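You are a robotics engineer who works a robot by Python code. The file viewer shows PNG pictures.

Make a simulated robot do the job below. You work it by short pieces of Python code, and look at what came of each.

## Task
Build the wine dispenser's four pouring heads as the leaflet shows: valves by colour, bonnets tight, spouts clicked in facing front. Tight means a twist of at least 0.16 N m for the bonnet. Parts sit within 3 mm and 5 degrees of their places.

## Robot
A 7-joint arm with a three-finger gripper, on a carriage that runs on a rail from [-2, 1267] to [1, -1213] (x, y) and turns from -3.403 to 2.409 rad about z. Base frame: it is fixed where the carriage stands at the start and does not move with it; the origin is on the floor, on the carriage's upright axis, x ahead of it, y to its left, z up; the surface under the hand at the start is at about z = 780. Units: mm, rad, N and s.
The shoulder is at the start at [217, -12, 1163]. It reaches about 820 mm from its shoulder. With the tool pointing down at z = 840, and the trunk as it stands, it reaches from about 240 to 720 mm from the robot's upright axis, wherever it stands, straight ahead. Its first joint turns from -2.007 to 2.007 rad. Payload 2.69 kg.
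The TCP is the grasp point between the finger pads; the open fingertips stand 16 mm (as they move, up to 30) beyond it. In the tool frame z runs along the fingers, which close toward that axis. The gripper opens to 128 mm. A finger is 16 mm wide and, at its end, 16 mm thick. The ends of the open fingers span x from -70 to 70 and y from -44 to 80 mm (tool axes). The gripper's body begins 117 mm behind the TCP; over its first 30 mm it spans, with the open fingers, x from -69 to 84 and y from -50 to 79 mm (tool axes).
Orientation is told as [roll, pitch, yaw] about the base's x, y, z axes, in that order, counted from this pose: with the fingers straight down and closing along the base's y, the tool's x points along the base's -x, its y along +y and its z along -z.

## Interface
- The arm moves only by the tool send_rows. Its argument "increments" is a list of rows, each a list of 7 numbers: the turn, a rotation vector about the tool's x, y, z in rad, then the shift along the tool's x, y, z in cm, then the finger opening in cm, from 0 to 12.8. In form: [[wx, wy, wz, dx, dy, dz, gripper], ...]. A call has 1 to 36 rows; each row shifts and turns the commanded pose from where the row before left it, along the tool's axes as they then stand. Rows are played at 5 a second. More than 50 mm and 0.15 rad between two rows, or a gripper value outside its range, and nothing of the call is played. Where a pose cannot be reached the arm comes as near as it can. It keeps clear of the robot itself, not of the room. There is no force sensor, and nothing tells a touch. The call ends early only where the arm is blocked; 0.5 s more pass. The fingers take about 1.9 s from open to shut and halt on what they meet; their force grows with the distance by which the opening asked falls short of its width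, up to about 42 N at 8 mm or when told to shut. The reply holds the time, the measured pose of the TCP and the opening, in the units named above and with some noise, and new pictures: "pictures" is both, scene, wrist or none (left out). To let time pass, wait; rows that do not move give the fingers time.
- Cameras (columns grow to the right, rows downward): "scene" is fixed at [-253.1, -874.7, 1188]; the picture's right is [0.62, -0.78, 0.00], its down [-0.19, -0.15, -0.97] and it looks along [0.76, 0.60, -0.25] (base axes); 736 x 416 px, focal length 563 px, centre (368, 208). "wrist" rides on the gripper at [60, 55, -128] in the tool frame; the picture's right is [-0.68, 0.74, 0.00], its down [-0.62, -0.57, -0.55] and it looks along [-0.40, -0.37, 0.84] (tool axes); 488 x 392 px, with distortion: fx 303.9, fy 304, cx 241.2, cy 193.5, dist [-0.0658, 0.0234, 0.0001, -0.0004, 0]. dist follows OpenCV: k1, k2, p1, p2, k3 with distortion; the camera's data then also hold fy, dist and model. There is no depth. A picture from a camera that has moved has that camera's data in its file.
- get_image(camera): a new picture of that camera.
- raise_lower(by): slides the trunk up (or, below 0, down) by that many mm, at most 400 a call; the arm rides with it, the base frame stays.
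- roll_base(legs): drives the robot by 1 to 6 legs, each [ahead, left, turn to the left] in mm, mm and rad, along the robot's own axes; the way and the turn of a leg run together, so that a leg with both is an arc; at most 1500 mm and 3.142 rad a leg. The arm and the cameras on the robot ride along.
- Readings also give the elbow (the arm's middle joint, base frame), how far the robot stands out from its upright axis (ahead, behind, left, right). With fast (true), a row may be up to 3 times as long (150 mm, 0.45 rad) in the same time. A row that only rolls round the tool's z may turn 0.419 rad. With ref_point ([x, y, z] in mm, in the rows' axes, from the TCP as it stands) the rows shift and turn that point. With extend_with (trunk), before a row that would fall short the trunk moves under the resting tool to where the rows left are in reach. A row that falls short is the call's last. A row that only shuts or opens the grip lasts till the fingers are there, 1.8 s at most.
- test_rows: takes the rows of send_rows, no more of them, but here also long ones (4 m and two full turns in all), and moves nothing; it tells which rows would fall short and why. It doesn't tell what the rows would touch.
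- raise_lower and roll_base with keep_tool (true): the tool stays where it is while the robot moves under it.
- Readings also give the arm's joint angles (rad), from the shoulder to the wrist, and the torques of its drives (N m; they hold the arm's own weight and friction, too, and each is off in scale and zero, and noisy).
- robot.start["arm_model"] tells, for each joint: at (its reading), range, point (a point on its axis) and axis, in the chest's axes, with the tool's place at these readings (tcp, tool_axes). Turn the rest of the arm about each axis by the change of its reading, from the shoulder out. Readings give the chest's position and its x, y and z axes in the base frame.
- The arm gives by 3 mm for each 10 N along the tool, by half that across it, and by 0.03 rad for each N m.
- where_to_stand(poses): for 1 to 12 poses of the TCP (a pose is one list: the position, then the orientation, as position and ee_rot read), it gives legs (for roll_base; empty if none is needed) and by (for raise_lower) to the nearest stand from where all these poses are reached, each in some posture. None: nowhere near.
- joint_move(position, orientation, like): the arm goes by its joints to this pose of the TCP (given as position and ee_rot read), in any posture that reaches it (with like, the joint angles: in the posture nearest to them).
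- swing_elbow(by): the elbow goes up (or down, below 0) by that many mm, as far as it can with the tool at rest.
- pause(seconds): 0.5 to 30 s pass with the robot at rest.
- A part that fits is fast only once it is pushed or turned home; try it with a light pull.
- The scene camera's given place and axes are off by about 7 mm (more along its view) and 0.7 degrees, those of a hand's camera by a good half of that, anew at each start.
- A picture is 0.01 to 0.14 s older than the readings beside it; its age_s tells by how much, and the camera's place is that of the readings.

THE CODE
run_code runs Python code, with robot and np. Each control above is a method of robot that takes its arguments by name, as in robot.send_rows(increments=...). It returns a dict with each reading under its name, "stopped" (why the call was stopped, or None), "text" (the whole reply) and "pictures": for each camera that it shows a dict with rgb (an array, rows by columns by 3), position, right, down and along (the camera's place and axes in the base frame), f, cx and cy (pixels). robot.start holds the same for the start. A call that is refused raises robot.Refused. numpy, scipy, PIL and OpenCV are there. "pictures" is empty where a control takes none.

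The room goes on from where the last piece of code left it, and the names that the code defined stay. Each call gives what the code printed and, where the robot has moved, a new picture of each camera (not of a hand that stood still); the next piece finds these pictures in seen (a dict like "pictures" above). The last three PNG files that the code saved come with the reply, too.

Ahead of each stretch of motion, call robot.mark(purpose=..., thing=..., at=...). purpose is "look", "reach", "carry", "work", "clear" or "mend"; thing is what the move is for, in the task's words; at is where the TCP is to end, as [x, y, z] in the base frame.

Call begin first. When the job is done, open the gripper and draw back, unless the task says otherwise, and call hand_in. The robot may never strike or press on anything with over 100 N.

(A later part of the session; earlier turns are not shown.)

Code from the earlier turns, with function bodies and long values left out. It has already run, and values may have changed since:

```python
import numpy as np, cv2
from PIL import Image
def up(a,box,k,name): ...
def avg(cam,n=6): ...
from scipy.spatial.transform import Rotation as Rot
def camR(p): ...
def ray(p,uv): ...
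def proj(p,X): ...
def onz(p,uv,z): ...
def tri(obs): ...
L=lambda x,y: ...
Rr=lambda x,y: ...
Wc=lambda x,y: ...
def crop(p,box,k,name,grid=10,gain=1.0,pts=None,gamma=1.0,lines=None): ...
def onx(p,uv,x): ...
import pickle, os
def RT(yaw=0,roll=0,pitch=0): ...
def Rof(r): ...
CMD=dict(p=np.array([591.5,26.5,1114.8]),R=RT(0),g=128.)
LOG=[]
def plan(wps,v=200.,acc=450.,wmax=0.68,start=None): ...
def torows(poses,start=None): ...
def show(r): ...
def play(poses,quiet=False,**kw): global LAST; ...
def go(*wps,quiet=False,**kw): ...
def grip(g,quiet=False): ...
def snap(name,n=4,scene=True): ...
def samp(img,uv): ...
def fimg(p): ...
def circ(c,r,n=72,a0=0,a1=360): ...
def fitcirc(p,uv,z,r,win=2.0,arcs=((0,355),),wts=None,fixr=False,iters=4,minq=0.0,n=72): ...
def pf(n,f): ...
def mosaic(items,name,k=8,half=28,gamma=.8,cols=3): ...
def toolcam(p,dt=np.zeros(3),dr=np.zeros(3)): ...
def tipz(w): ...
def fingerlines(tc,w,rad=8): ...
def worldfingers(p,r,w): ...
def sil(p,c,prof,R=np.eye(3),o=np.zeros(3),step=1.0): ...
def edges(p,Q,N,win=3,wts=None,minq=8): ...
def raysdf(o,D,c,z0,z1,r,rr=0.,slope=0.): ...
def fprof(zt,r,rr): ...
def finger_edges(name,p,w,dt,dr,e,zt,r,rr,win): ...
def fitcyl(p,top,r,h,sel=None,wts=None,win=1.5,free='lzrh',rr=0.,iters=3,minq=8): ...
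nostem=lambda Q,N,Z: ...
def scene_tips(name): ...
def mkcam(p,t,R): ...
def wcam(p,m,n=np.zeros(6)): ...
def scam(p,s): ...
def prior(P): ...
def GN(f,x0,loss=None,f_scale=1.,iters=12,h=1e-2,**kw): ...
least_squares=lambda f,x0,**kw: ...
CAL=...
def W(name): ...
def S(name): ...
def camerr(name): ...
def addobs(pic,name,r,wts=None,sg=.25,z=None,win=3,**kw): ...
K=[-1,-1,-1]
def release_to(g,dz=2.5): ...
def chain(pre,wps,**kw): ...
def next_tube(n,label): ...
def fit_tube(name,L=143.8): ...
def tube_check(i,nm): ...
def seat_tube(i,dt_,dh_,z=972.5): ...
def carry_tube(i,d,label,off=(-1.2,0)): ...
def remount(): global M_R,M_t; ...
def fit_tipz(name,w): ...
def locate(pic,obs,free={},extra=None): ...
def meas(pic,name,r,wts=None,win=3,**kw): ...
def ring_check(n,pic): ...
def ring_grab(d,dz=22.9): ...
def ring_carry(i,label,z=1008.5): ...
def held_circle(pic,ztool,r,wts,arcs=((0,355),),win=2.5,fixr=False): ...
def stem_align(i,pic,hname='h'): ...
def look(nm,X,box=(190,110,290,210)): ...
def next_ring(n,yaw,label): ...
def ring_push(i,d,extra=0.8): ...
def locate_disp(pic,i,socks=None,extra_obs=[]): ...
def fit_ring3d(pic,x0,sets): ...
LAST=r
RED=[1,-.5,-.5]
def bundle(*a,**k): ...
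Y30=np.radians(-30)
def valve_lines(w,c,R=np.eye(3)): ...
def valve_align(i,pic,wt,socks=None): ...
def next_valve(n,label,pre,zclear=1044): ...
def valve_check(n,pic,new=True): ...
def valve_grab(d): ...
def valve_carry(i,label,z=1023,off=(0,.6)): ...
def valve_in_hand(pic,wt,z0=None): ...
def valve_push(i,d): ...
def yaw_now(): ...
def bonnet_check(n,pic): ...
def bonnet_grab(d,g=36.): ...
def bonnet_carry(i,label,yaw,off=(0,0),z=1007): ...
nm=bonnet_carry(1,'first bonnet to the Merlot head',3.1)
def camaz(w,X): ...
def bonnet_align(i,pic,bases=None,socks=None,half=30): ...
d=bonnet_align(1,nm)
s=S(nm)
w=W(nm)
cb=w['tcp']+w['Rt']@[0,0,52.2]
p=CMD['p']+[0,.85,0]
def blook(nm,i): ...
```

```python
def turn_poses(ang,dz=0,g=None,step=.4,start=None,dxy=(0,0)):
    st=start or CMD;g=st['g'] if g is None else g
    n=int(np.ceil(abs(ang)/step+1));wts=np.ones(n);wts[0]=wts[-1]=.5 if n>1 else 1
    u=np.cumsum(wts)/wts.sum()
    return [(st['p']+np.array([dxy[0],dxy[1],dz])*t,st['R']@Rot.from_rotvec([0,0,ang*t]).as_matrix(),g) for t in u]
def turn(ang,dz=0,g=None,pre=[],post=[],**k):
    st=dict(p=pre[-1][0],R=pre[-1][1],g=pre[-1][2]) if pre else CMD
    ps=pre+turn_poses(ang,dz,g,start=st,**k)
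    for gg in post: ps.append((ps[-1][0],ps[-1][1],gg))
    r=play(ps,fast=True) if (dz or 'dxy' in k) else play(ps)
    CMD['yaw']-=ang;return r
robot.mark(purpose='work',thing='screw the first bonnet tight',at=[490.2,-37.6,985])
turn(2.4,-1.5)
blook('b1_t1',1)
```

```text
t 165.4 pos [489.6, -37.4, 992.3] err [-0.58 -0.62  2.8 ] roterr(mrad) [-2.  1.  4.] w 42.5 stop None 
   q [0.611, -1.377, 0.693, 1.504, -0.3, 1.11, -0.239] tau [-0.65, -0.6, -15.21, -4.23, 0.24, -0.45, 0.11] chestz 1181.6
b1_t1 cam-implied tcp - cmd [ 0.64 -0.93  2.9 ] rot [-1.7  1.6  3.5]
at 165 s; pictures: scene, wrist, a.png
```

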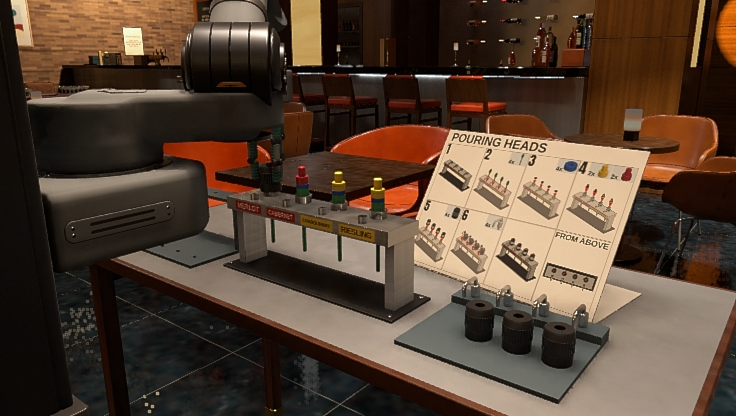

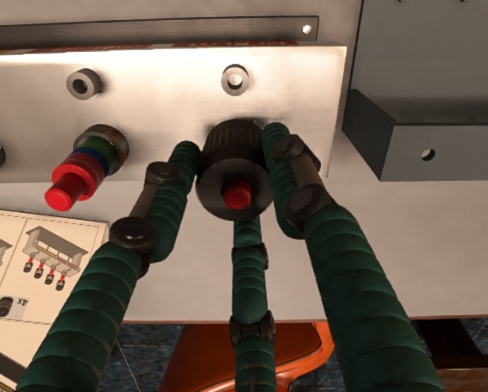

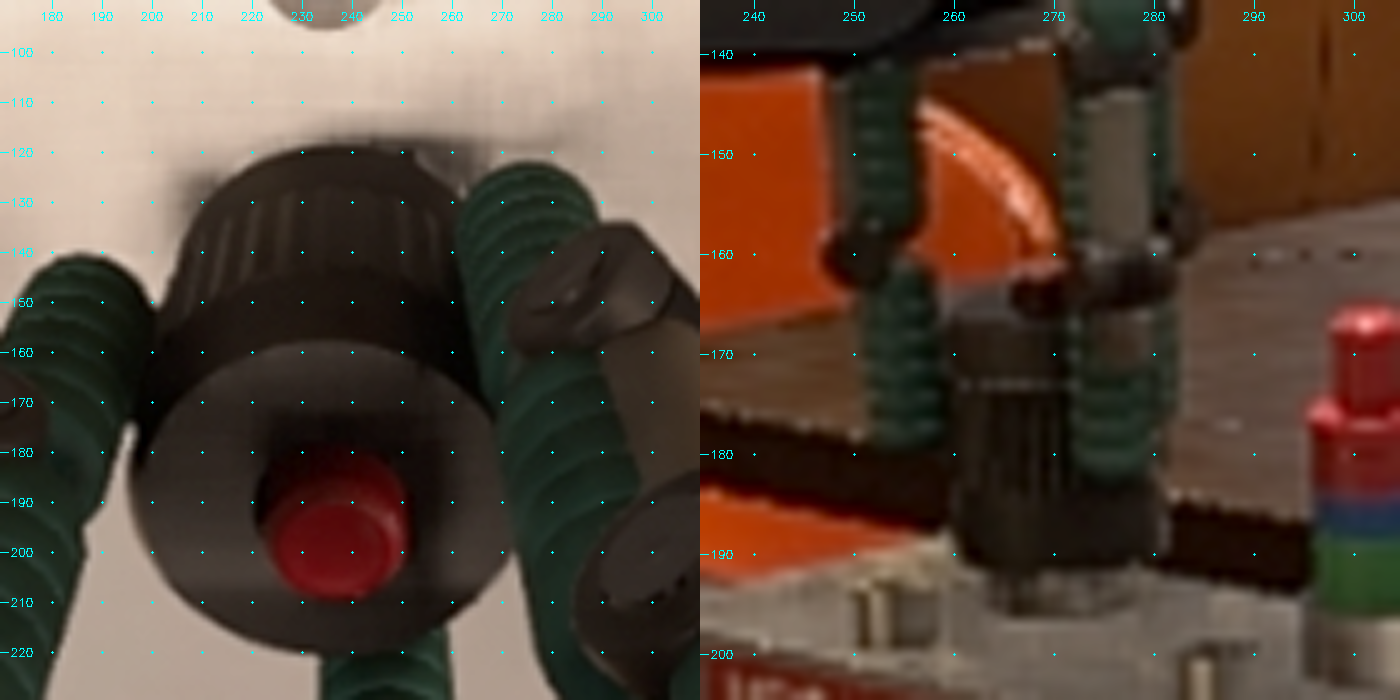

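```python
def bonnet_state(i,pic,verbose=False):
    CAL['noise'].pop(pic,None)
    import io,contextlib
    with contextlib.redirect_stdout(io.StringIO()):
        locate(pic,[])
        for rep in range(2):
            obs=[];w=W(pic);it=[]
            def vis(X):
                uv=proj(w,X);c=(X-w['position'])@camR(w)
                if c[2]<0 or np.hypot(c[0],c[1])/c[2]>1.05 or not(14<uv[0]<474 and 14<uv[1]<378): return False
                return True
            for j in (1,2,3,4):
                n='sock%d'%j
                if j not in SPOUTED and vis(CAL['pts'][n]):
                    try: f=meas(pic,n,4.15,K,win=2.5)
                    except Exception: continue
                    if f['rms']<.1 and abs(f['r']-4.15)<.25 and f['n']>55: obs.append((n,f['uv'],.3));it.append(f['item'])
                n='base%d'%j;CAL['pts'][n]=CAL['pts']['hole%d'%j].copy()
                if j>i and vis(CAL['pts'][n]):
                    a=camaz(w,CAL['pts'][n])
                    try: f=fitcirc(w,proj(w,CAL['pts'][n]),CAL['pts'][n][2],15.9,wts=[-1,-1,-1],win=2.5,arcs=((a-70,a+70),),fixr=True,n=180)
                    except Exception: continue
                    if f['rms']<.1 and f['n']>50: obs.append((n,f['uv'],.3));it.append((w,f['uv'],[f['line']]))
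            locate(pic,obs)
        w=W(pic);a=camaz(w,w['tcp']);c=w['tcp']+w['Rt']@[0,0,1.2]
        g=fitcirc(w,proj(w,c),c[2],19.0,win=2,arcs=((a-50,a+50),),fixr=True,n=180);it.append((w,g['uv'],[g['line']]))
        o=w['Rt'].T@(w['position']-w['tcp']);dr=w['Rt'].T@ray(w,g['uv']);t=-(o[:2]@dr[:2])/(dr[:2]@dr[:2]);q=o+t*dr
    print(pic,[o[0] for o in obs],'tcp',w['tcp'],'top in tool',q,'top z %.2f'%(w['tcp'][2]-q[2]))
    if verbose: mosaic(it,'b.png',k=4,half=45,cols=4)
SPOUTED=set()
for n in('b1_hover','b1_on','b1_t1'): bonnet_state(1,n,True)
Image.fromarray(np.hstack([crop(S(n),(250,155,290,200),12,None,gamma=.6) for n in('b1_hover','b1_on','b1_t1')])).save('a.png')
```

```text
b1_hover ['sock2', 'base2'] tcp [ 490.02  -38.41 1006.03] top in tool [ 0.02 -0.02  1.14] top z 1004.89
b1_on ['sock2', 'base2'] tcp [490.06 -37.59 992.06] top in tool [ 0.08 -0.08  1.39] top z 990.67
b1_t1 ['sock2', 'base2'] tcp [491.28 -37.49 992.51] top in tool [ 0.05 -0.06  1.48] top z 991.03
at 165 s; pictures: b.png, a.png
```

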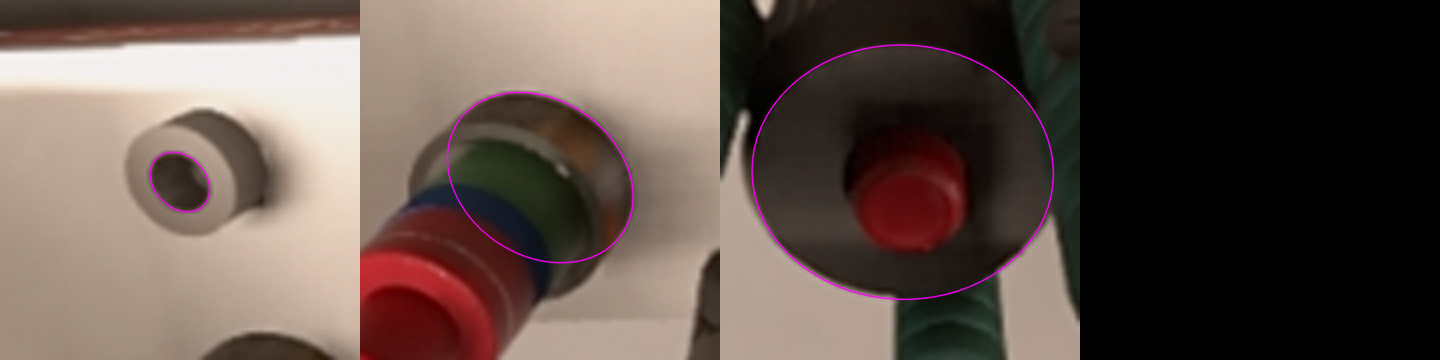

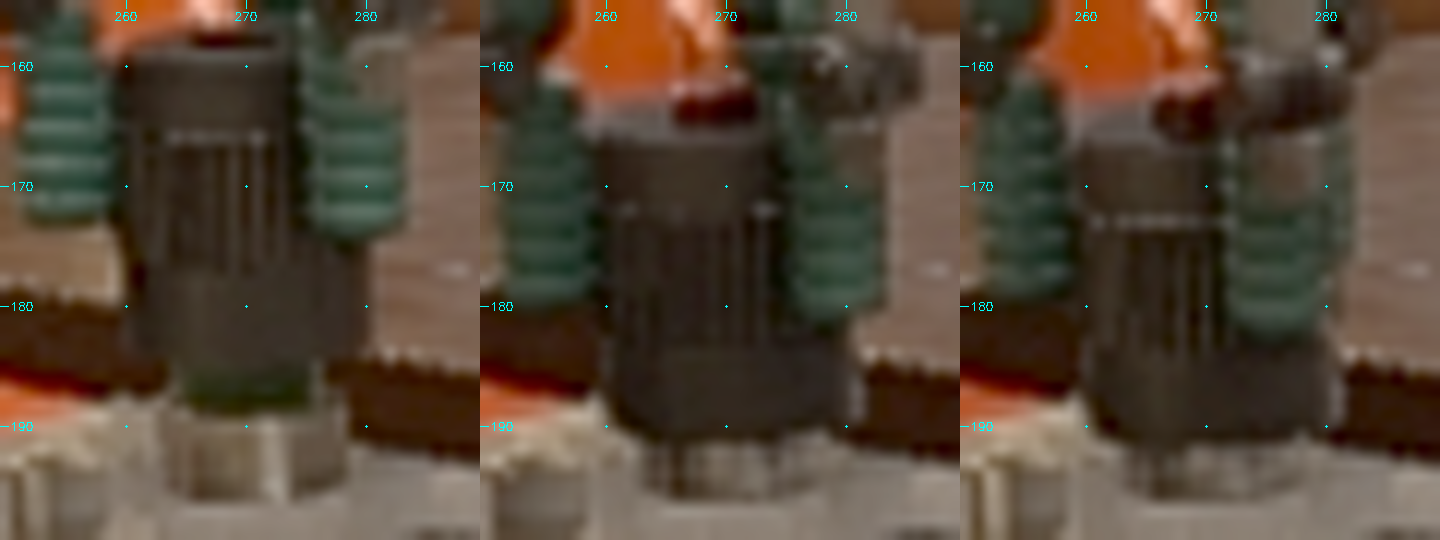

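```python
def skirt(i,pic,z0=939.,win=9):
    s=S(pic);X=CAL['pts']['seat%d'%i];a=camaz(s,X);img=fimg(s).mean(2,keepdims=True)
    zs=np.arange(max(z0-win,928.5),z0+win,.1);out=[]
    P=np.array([circ([X[0],X[1],z],20,15,a-30,a+30) for z in zs]);U=proj(s,P.reshape(-1,3)).reshape(len(zs),15,2)
    v=samp(img,U)[...,0].mean(1);g=v[:-12]-v[12:];k=g.argmax()
    lo=max(k-12,0);gg=np.clip(g[lo:k+13]-.5*g[k],0,None);z=(zs[6+lo:6+lo+len(gg)]*gg).sum()/gg.sum()
    return round(z,2)
print([skirt(1,n) for n in('b1_on','b1_t1')])
turn(3.0,-1.0)
blook('b1_t2',1);print(skirt(1,'b1_t2'));bonnet_state(1,'b1_t2')
```

```text
[np.float64(930.97), np.float64(930.97)]
t 167.6 pos [490.8, -36.9, 990.7] err [ 0.62 -0.12  2.2 ] roterr(mrad) [-1. -1.  0.] w 42.5 stop None 
   q [0.719, -1.492, 0.745, 1.396, -0.321, 1.173, 2.751] tau [-0.24, -0.67, -16.69, -4.84, 0.14, -0.49, 0.12] chestz 1179.3
b1_t2 cam-implied tcp - cmd [-0.88  0.47  2.8 ] rot [-0.4 -0.4 -0.1]
931.05
b1_t2 ['base2'] tcp [490.63 -37.3  991.14] top in tool [ 0.07 -0.07  1.42] top z 989.73
at 168 s; pictures: scene, wrist, a.png
```

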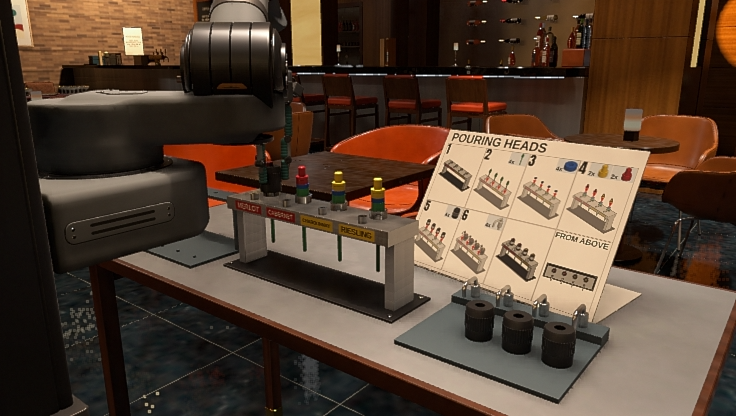

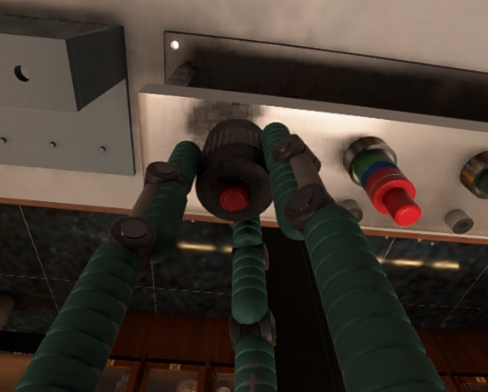

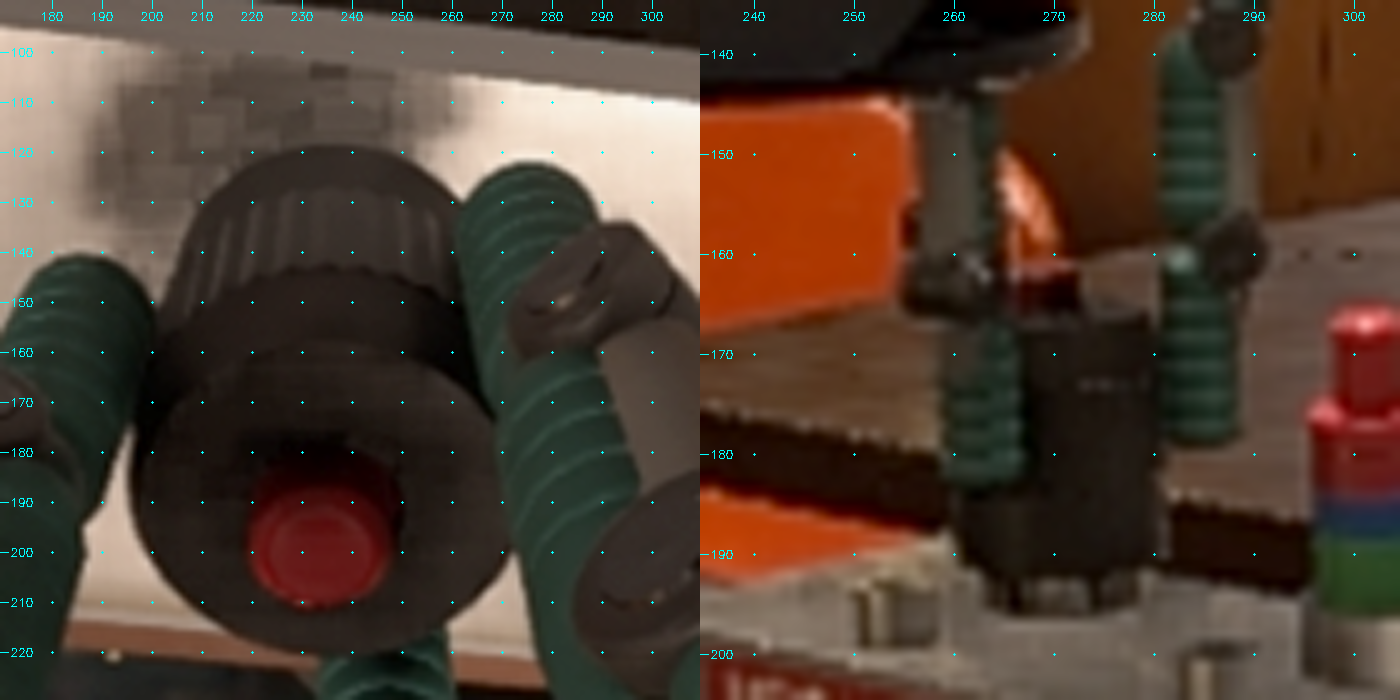

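```python
def skirt_prof(i,pic):
    s=S(pic);X=CAL['pts']['seat%d'%i];a=camaz(s,X);img=fimg(s).mean(2,keepdims=True)
    zs=np.arange(924,948,.1)
    P=np.array([circ([X[0],X[1],z],20,15,a-30,a+30) for z in zs]);U=proj(s,P.reshape(-1,3)).reshape(len(zs),15,2)
    return zs,samp(img,U)[...,0].mean(1)
def skirt(i,pic):
    zs,v=skirt_prof(i,pic);dark=v[zs>944].mean();k=np.where(v>dark+14)[0].max()
    return round(float(np.interp(dark+14,[v[k+1],v[k]],[zs[k+1],zs[k]])),2)
for n in('b1_on','b1_t1','b1_t2'):
    zs,v=skirt_prof(1,n);print(n,skirt(1,n),v[::10].round())
def valve_rel(pic,wt):
    w=W(pic);c=np.array([w['tcp'][0],w['tcp'][1],997.2]);a=camaz(w,c)
    f=fitcyl(w,c-[0,0,1.2],6.7,4,free='ld',wts=wt,sel=lambda Q,N,Z:N[:,1]>-.1,win=3)
    q=w['Rt'].T@(f['c']-w['tcp']);print(pic,'valve top uv',f['uv'],'world',f['c'])
for n in('b1_on','b1_t1','b1_t2'): valve_rel(n,RED)
print(LAST['text'])
```

```text
b1_on 940.23 [80. 81. 82. 84. 84. 80. 68. 52. 43. 40. 42. 44. 44. 42. 39. 35. 28. 18. 12. 11. 11. 11. 12. 12.]
b1_t1 939.63 [80. 81. 82. 82. 83. 79. 68. 53. 44. 41. 42. 43. 44. 43. 39. 32. 22. 14. 11. 10. 11. 12. 12. 12.]
b1_t2 937.83 [80. 81. 81. 83. 84. 80. 66. 46. 33. 27. 27. 29. 31. 30. 24. 17. 12. 10. 10. 11. 11. 11. 12. 12.]
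b1_on valve top uv [233.93 198.74] world [490.03 -36.69 996.  ]
b1_t1 valve top uv [237.08 198.34] world [492.02 -36.59 996.  ]
b1_t2 valve top uv [233.4  199.96] world [489.8  -36.51 996.  ]
t: 167.6
position: [490.8, -36.9, 990.7]
ee_rot: [0.001, 0.0, -2.3]
gripper_width: 42.5
joint angles: [0.719, -1.492, 0.745, 1.396, -0.321, 1.173, 2.751]
joint torques: [-0.24, -0.67, -16.69, -4.84, 0.14, -0.49, 0.12]
elbow: [334.7, -188.2, 1367.4]
joints allow a turn about the tool's z of: [0.349, -5.76]
trunk travel left (down, up): [-797.0, 193.0]
robot x, y, heading: [0.7, -237.6, 0.003]
stands out: [593.0, 219.0, 1714.0, 1187.0]
chest position: [-1.7, -238.0, 1179.3]
chest axes: [[1.0, -0.0016, 0.0005], [0.0016, 1.0, 0.0004], [-0.0005, -0.0004, 1.0]]
at 168 s; pictures: none, as the robot has not moved
```

```python
def stroke(back,fwd,g=40.,lift=0.,pitch=2.0,go_=50.):
    p=CMD['p']+[0,0,lift];R=CMD['R']
    ps=[(p,R,go_)]
    ps+=turn_poses(-back,0,go_,step=.42,start=dict(p=p,R=R,g=go_))
    ps+=[(ps[-1][0],ps[-1][1],g)]*2
    ps+=turn_poses(fwd,-pitch*fwd/2/np.pi,g,step=.42,start=dict(p=ps[-1][0],R=ps[-1][1],g=g))
    assert len(ps)<=36,len(ps)
    r=play(ps,fast=True);CMD['yaw']+=back-fwd
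    print('   twist lag %.4f'%(-Rot.from_matrix(CMD['R']@Rof(r).T).as_rotvec()[2]))
    return r
stroke(5.5,5.5,lift=2.3)
blook('b1_t3',1);print(skirt(1,'b1_t3'));bonnet_state(1,'b1_t3')
```

```text
t 174.7 pos [491.1, -37.4, 989.6] err [ 0.92 -0.62  0.55] roterr(mrad) [-5. -1. -3.] w 40.9 stop None 
   q [0.738, -1.513, 0.759, 1.377, -0.328, 1.182, 2.756] tau [-0.79, -1.86, -19.96, -5.09, 0.88, -0.27, 0.11] chestz 1180.0
   twist lag -0.0030
b1_t3 cam-implied tcp - cmd [0.31 0.31 1.73] rot [-3.2  0.4 -2.7]
936.08
b1_t3 ['base2'] tcp [491.56 -37.17 989.94] top in tool [ 0.05 -0.05  1.29] top z 988.66
at 175 s; pictures: scene, wrist, a.png
```

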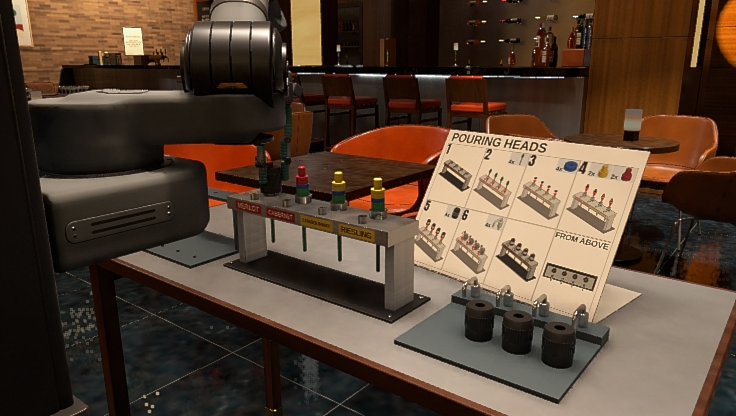

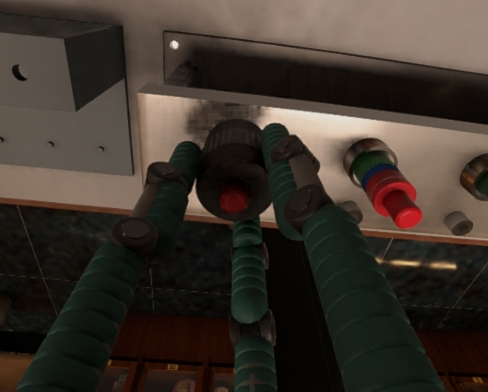

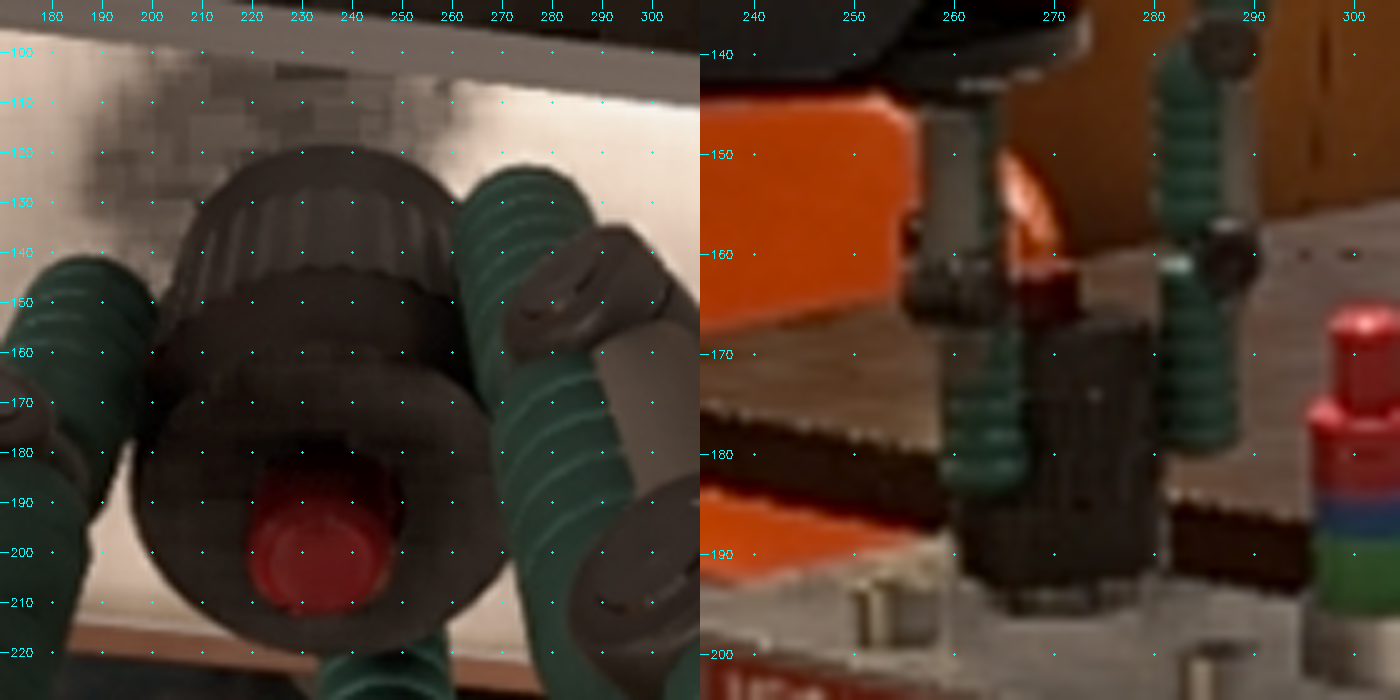

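```python
stroke(5.5,5.5,g=38.5)
blook('b1_t4',1);print(skirt(1,'b1_t4'));bonnet_state(1,'b1_t4')
```

```text
t 182.3 pos [490.8, -37.8, 987.5] err [ 0.62 -1.02  0.2 ] roterr(mrad) [-2.  3. -1.] w 42.2 stop None 
   q [0.733, -1.506, 0.764, 1.388, -0.316, 1.162, 2.754] tau [-0.71, -0.79, -22.33, -6.26, 0.14, -0.75, 0.11] chestz 1183.2
   twist lag -0.0010
b1_t4 cam-implied tcp - cmd [ 0.3  -1.39 -0.47] rot [ 0.4  1.3 -2. ]
932.21
b1_t4 ['base2'] tcp [490.74 -37.69 986.95] top in tool [-0.01  0.01  0.98] top z 985.97
at 182 s; pictures: scene, wrist, a.png
```

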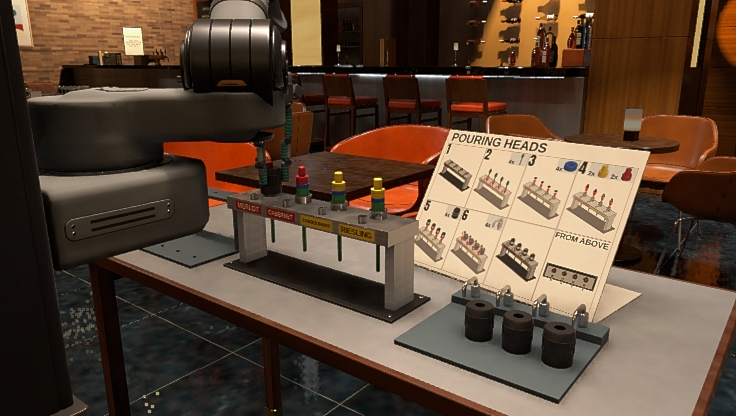

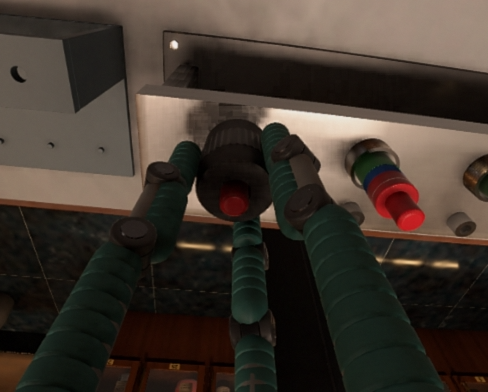

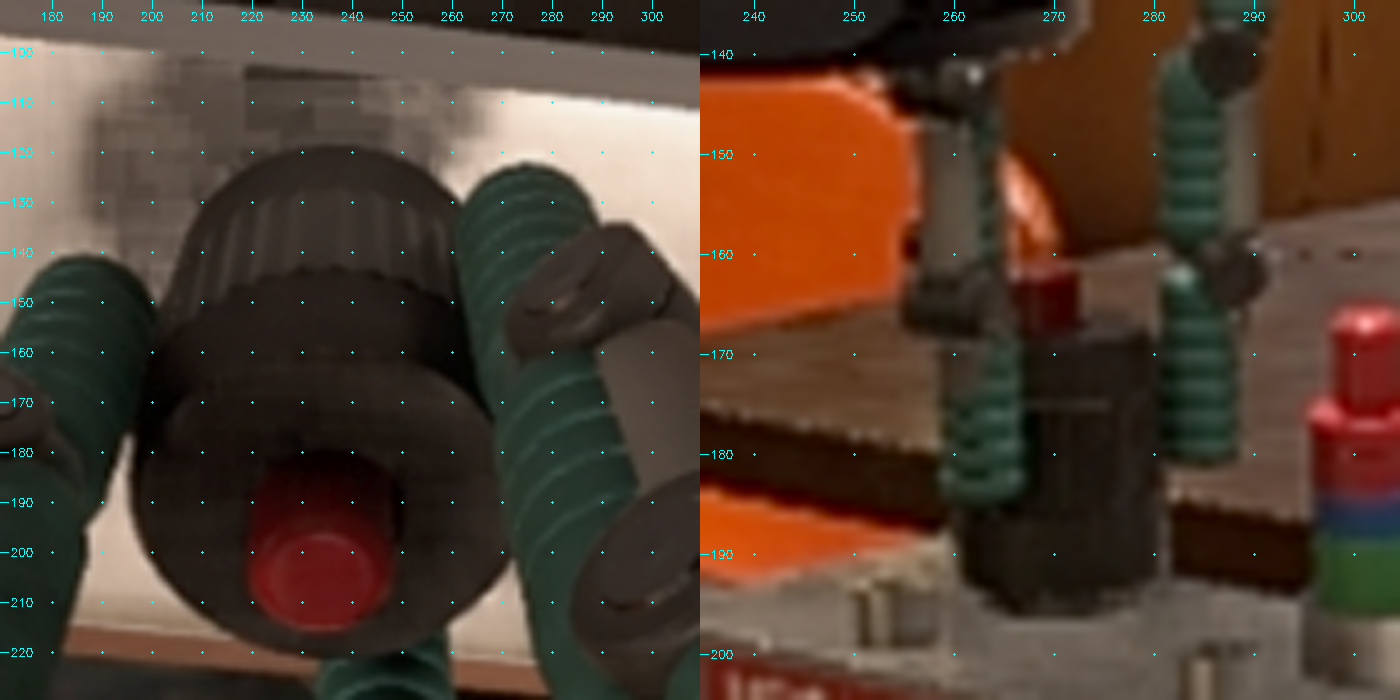

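```python
stroke(5.5,5.5,g=38.5,pitch=2.5,lift=-.5)
blook('b1_t5',1);bonnet_state(1,'b1_t5')
for n in('b1_t2','b1_t3','b1_t4','b1_t5'): valve_rel(n,RED)
```

```text
t 189.9 pos [489.4, -36.4, 984.6] err [-0.78  0.38 -0.01] roterr(mrad) [-2.  2.  4.] w 41.9 stop None 
   q [0.707, -1.48, 0.747, 1.417, -0.312, 1.147, 2.754] tau [-1.13, -0.61, -17.78, -4.73, 0.6, 0.09, 0.2] chestz 1178.8
   twist lag 0.0040
b1_t5 cam-implied tcp - cmd [ 0.6  -1.02 -0.6 ] rot [-1.8  0.9  4.8]
b1_t5 ['base2'] tcp [491.54 -37.59 984.06] top in tool [ 0.11 -0.11  0.02] top z 984.04
b1_t2 valve top uv [233.4  199.96] world [489.8  -36.51 996.  ]
b1_t3 valve top uv [233.32 201.55] world [490.61 -36.35 996.  ]
b1_t4 valve top uv [233.55 204.59] world [490.13 -37.04 996.  ]
b1_t5 valve top uv [232.99 207.01] world [491.55 -36.65 996.  ]
at 190 s; pictures: scene, wrist, a.png
```

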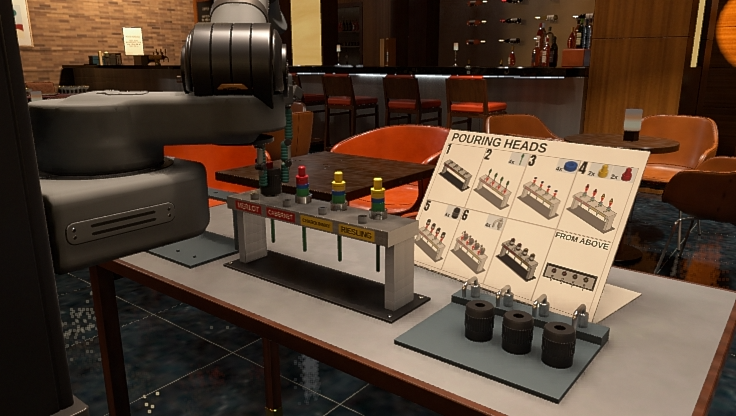

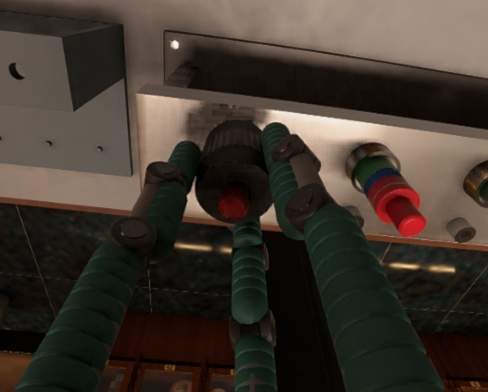

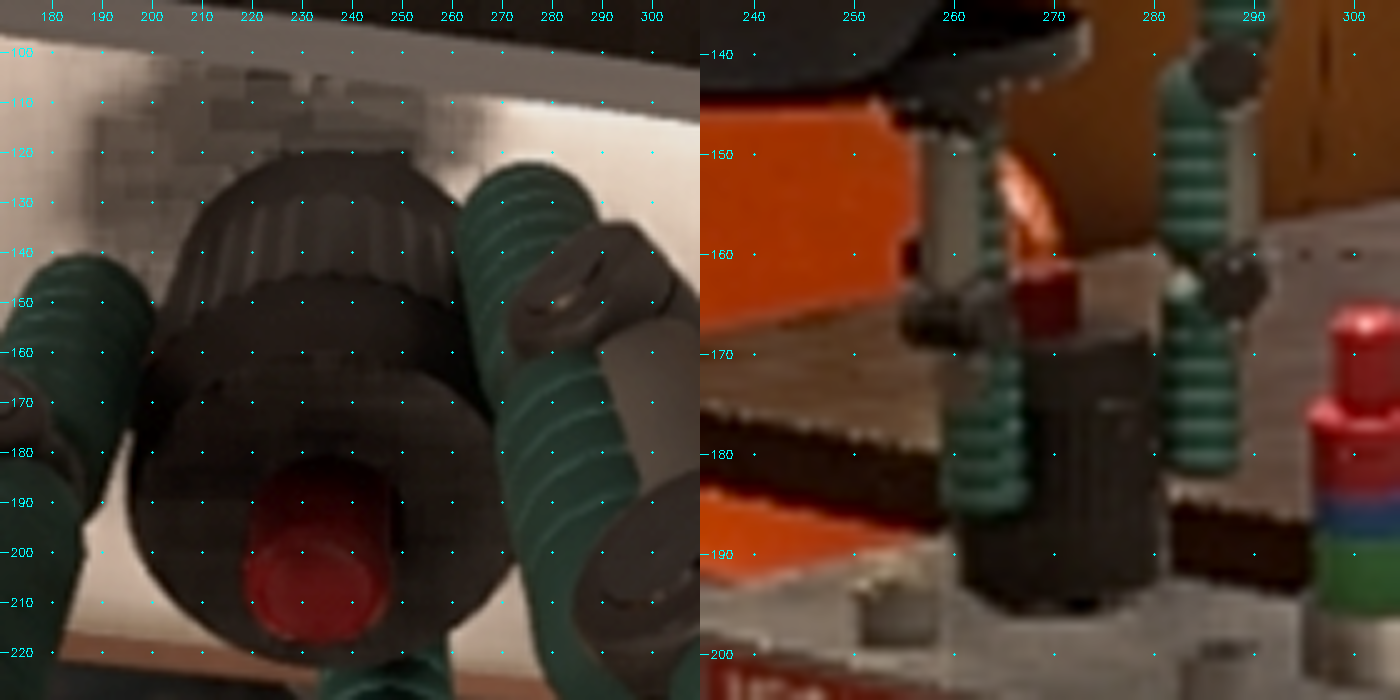

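```python
def stroke(back,fwd,g=38.5,lift=0.,pitch=2.5,go_=50.,step=.42,fstep=None):
    p=CMD['p']+[0,0,lift];R=CMD['R']
    ps=[(p,R,go_)]
    ps+=turn_poses(-back,0,go_,step=step,start=dict(p=p,R=R,g=go_))
    ps+=[(ps[-1][0],ps[-1][1],g)]*2
    ps+=turn_poses(fwd,-pitch*fwd/2/np.pi,g,step=fstep or step,start=dict(p=ps[-1][0],R=ps[-1][1],g=g))
    assert len(ps)<=36,len(ps)
    r=play(ps,fast=True);CMD['yaw']+=back-fwd
    print('   twist lag %.4f'%(-Rot.from_matrix(CMD['R']@Rof(r).T).as_rotvec()[2]))
    return r
stroke(1.3,.9,g=33.,pitch=.5,fstep=.2)
blook('b1_t6',1);bonnet_state(1,'b1_t6');valve_rel('b1_t6',RED)
print([ (round(c['g']),r['joint torques'][6]) for c,r in LOG[-14:]])
```

```text
t 194.5 pos [489.5, -36.4, 984.6] err [-0.68  0.38  0.06] roterr(mrad) [-5.  1. 20.] w 41.1 stop None 
   q [0.705, -1.478, 0.749, 1.414, -0.316, 1.152, 2.337] tau [-0.51, -0.37, -19.83, -5.45, 1.3, -0.03, 0.7] chestz 1178.4
   twist lag 0.0200
b1_t6 cam-implied tcp - cmd [-0.58  0.49  0.17] rot [-2.9  1.  21. ]
b1_t6 [] tcp [489.55 -36.34 984.66] top in tool [-0.13  0.14 -0.39] top z 985.05
b1_t6 valve top uv [233.52 207.17] world [488.85 -35.93 996.  ]
[(8, 0.07), (8, 0.04), (8, 0.05), (52, 0.05), (52, 0.11), (36, 0.04), (36, 0.08), (36, 0.02), (36, 0.11), (36, 0.12), (40, 0.11), (38, 0.11), (38, 0.2), (33, 0.7)]
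at 195 s; pictures: scene, wrist, a.png
```

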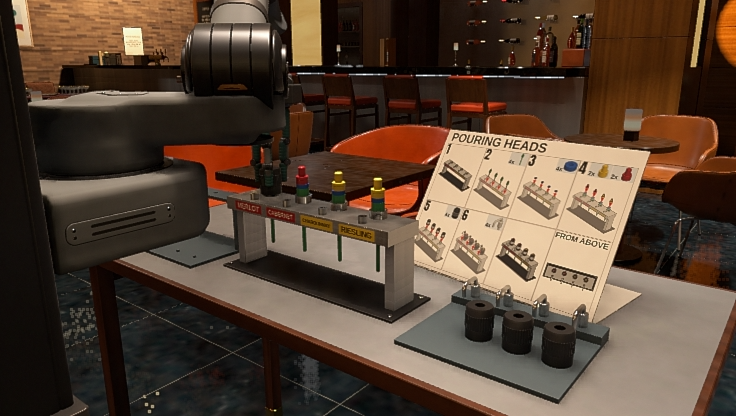

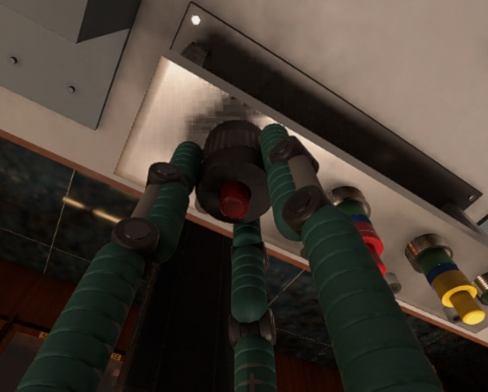

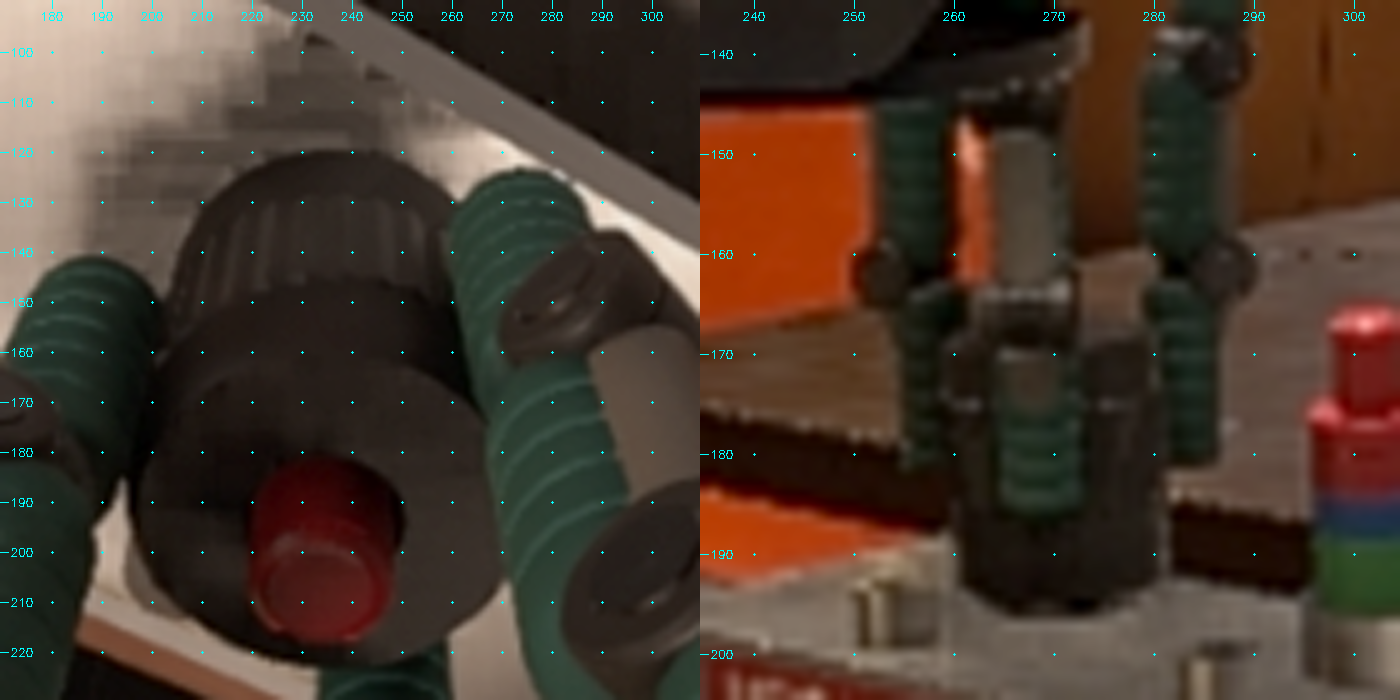

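```python
def gof(*wps,**kw): return play(plan(list(wps),wmax=1.25,**kw),fast=True)
def next_bonnet(n,label,yaw=Y30):
    X=CAL['pts'][n];p=CMD['p'].copy();y0=CMD['yaw']
    pre=[(p,CMD['R'],52.)]
    wps=[dict(p=[p[0],p[1],1050],v=150,r=12,R=RT(y0+.1*(yaw-y0))),dict(p=[X[0],X[1],1036],R=RT(y0+.85*(yaw-y0)),v=225,r=45),dict(p=[X[0],X[1],905],R=RT(yaw),v=200,r=10),dict(p=[X[0],X[1],840],v=110)]
    t=robot.test_rows(increments=torows(chain(pre,wps)))['text'];assert 'every row' in t,t
    robot.mark(purpose='clear',thing='tight bonnet',at=[p[0],p[1],1046])
    play(pre,quiet=True)
    robot.mark(purpose='reach',thing=label,at=[X[0],X[1],840])
    gof(*wps);CMD['yaw']=yaw
    return bonnet_check(n,n+'_at')
print(CMD['yaw'],Rot.from_matrix(CMD['R']@RT(CMD['yaw']).T).as_rotvec())
d=next_bonnet('b2','second bonnet')
crop(S('b2_at'),(235,150,400,230),8,'b.png',gamma=.7);
```

```text
-1.9 [ 0.  0. -0.]
t 200.0 pos [459.2, -521.8, 840.9] err [0.33 0.37 0.9 ] roterr(mrad) [-1.  0.  3.] w 51.8 stop None 
   q [1.433, -1.105, 0.981, 1.663, -0.152, 0.578, 0.047] tau [-0.37, -0.12, -19.07, -3.61, -0.08, 0.04, 0.03] chestz 1177.8
 locate b2_at res [] true-cmd [ 0.67 -0.09  0.89] rot [-0.2  0.8  3.8]
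 b2 c [ 458.43 -522.36  838.14] r 7.67 uv [233.25 189.92] med 0.03 71
 locate b2_at res [ 0.1 -0. ] true-cmd [ 0.83 -0.03  0.88] rot [-0.2  0.8  3.8]
bonnet top - tcp [-1.11 -0.08 -2.73] [ 458.59 -522.28  838.15]
at 200 s; pictures: scene, wrist, a.png, b.png
```

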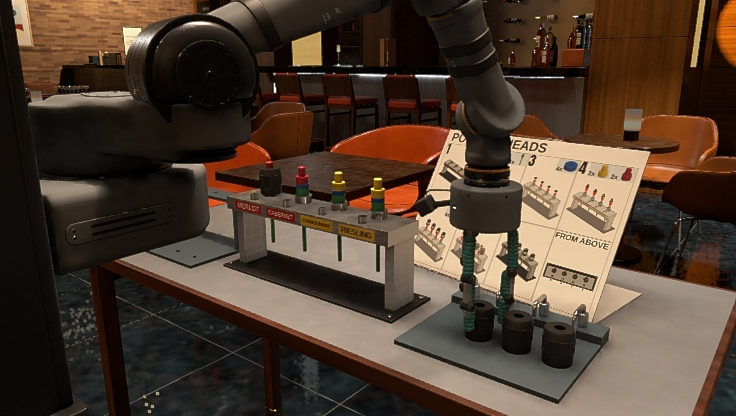

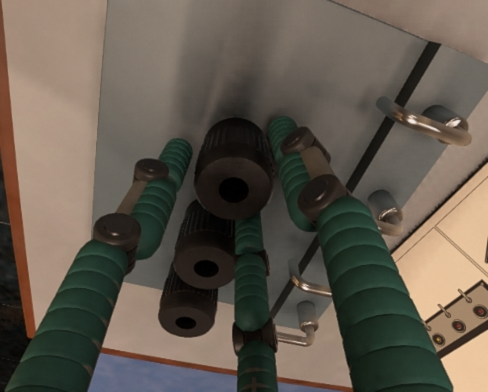

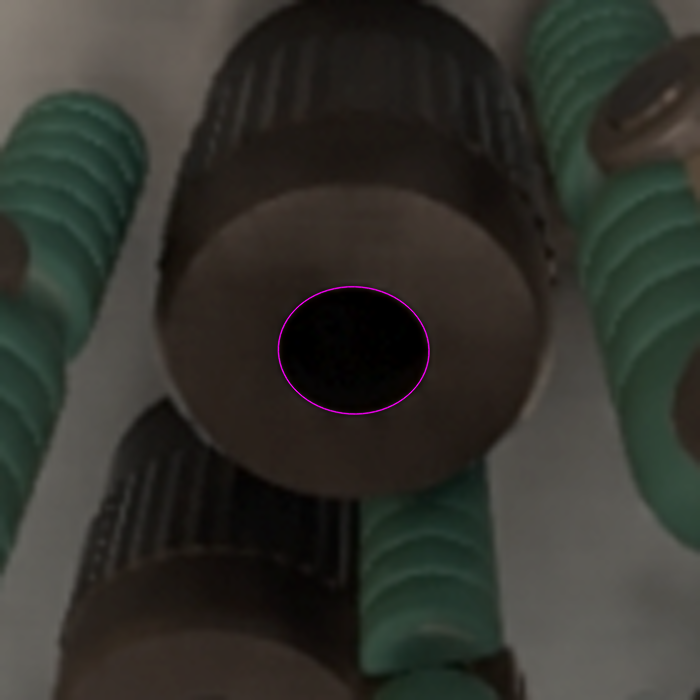

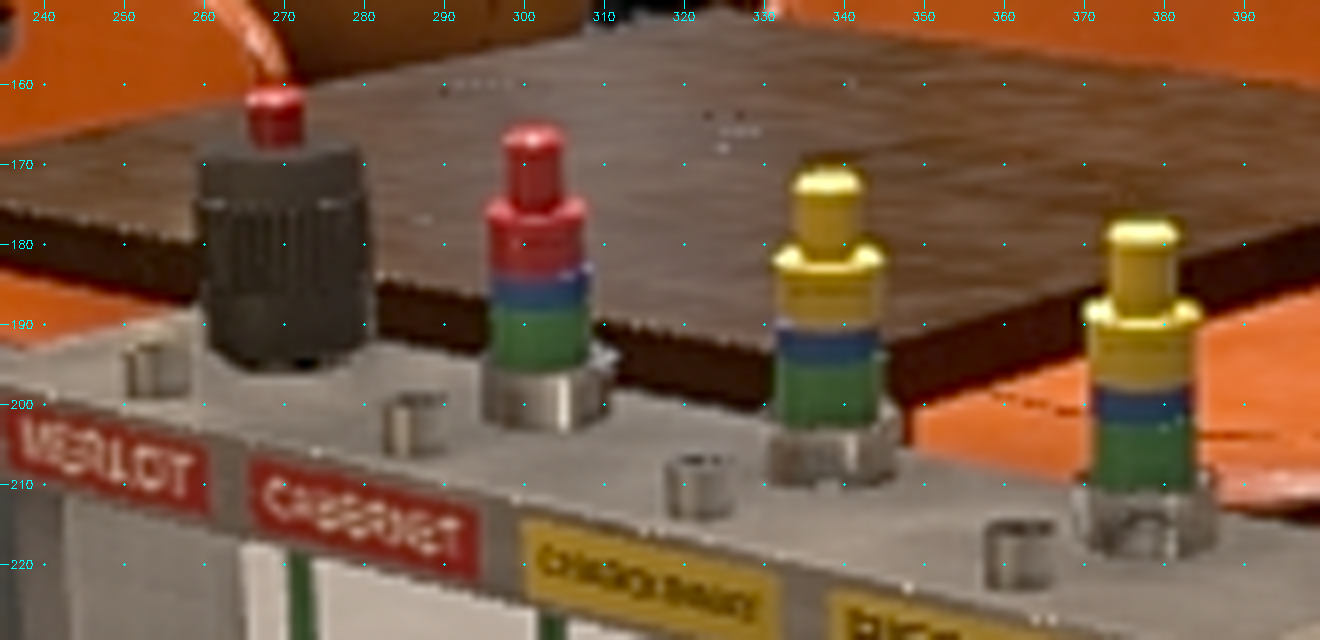

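```python
def bonnet_grab(d,g=36.):
    p=CMD['p']+[d[0],d[1],d[2]+1.2];R=CMD['R']
    r=play([(p,R,CMD['g']),(p,R,g),(p,R,g)]);assert 37<r['gripper_width']<46;return r
def bonnet_carry(i,label,yaw,off=(0,.3),z=1007):
    H=CAL['pts']['seat%d'%i]+[off[0],off[1],0];p=CMD['p'].copy();y0=CMD['yaw']
    robot.mark(purpose='carry',thing=label,at=[H[0],H[1],992])
    wps=[dict(p=[p[0],p[1],p[2]+62],v=130,r=5),dict(p=[p[0],p[1],1072],v=220,r=45,R=RT(y0+.28*(yaw-y0))),dict(p=[H[0],H[1],1078],R=RT(y0+.9*(yaw-y0)),v=225,r=14),dict(p=[H[0],H[1],1045],R=RT(yaw),v=90,r=3),dict(p=[H[0],H[1],z],v=70)]
    t=robot.test_rows(increments=torows(plan(wps,wmax=1.25)))['text'];assert 'every row' in t,t
    gof(*wps);CMD['yaw']=yaw
    nm='b%d_hover'%i;look(nm,H,box=(170,80,310,220));os.replace('a.png','b.png');return nm
bonnet_grab(d)
nm=bonnet_carry(2,'second bonnet to the Cabernet head',3.02)
d=bonnet_align(2,nm)
```

```text
t 205.4 pos [459.5, -521.5, 838.6] err [1.74 0.75 0.13] roterr(mrad) [-2.  0.  5.] w 42.0 stop None 
   q [1.435, -1.108, 0.984, 1.665, -0.15, 0.569, 0.049] tau [-0.12, -0.41, -19.5, -3.28, 0.0, -0.01, 0.07] chestz 1177.8
t 211.0 pos [491.0, -126.6, 1007.5] err [0.69 0.7  0.5 ] roterr(mrad) [-2. -3. -1.] w 42.0 stop None 
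   q [0.829, -1.44, 0.59, 1.627, -0.295, 1.084, -2.7] tau [0.36, -0.75, -17.74, -4.35, -0.12, -0.06, 0.12] chestz 1180.7
b2_hover cam-implied tcp - cmd [ 0.44  0.66 -0.13] rot [-0.  -1.9 -2.9]
 locate b2_hover res [] true-cmd [0.56 0.68 0.19] rot [-1.1 -2.3 -2. ]
 base2 c [ 490.14 -127.81  929.54] r 15.90 uv [238.92 133.97] med 0.06 26
 base3 c [ 490.08 -217.72  929.53] r 15.90 uv [335.15  29.35] med 0.03 62
 sock3 c [ 446.81 -217.91  941.44] r 4.25 uv [385.2   81.94] med 0.03 54
 locate b2_hover res [ 0.3  0.8  0.3 -0.1 -0.9 -0.7] true-cmd [ 0.85  0.84 -0.04] rot [-0.8 -2.4 -1.7]
 hole in tool [-0.2  -0.85  1.2 ] 7.674225808846856
bonnet bottom [ 491.29 -126.5   954.76] seat - bonnet [ -0.98  -1.1  -11.48]
at 213 s; pictures: scene, wrist, b.png, a.png
```

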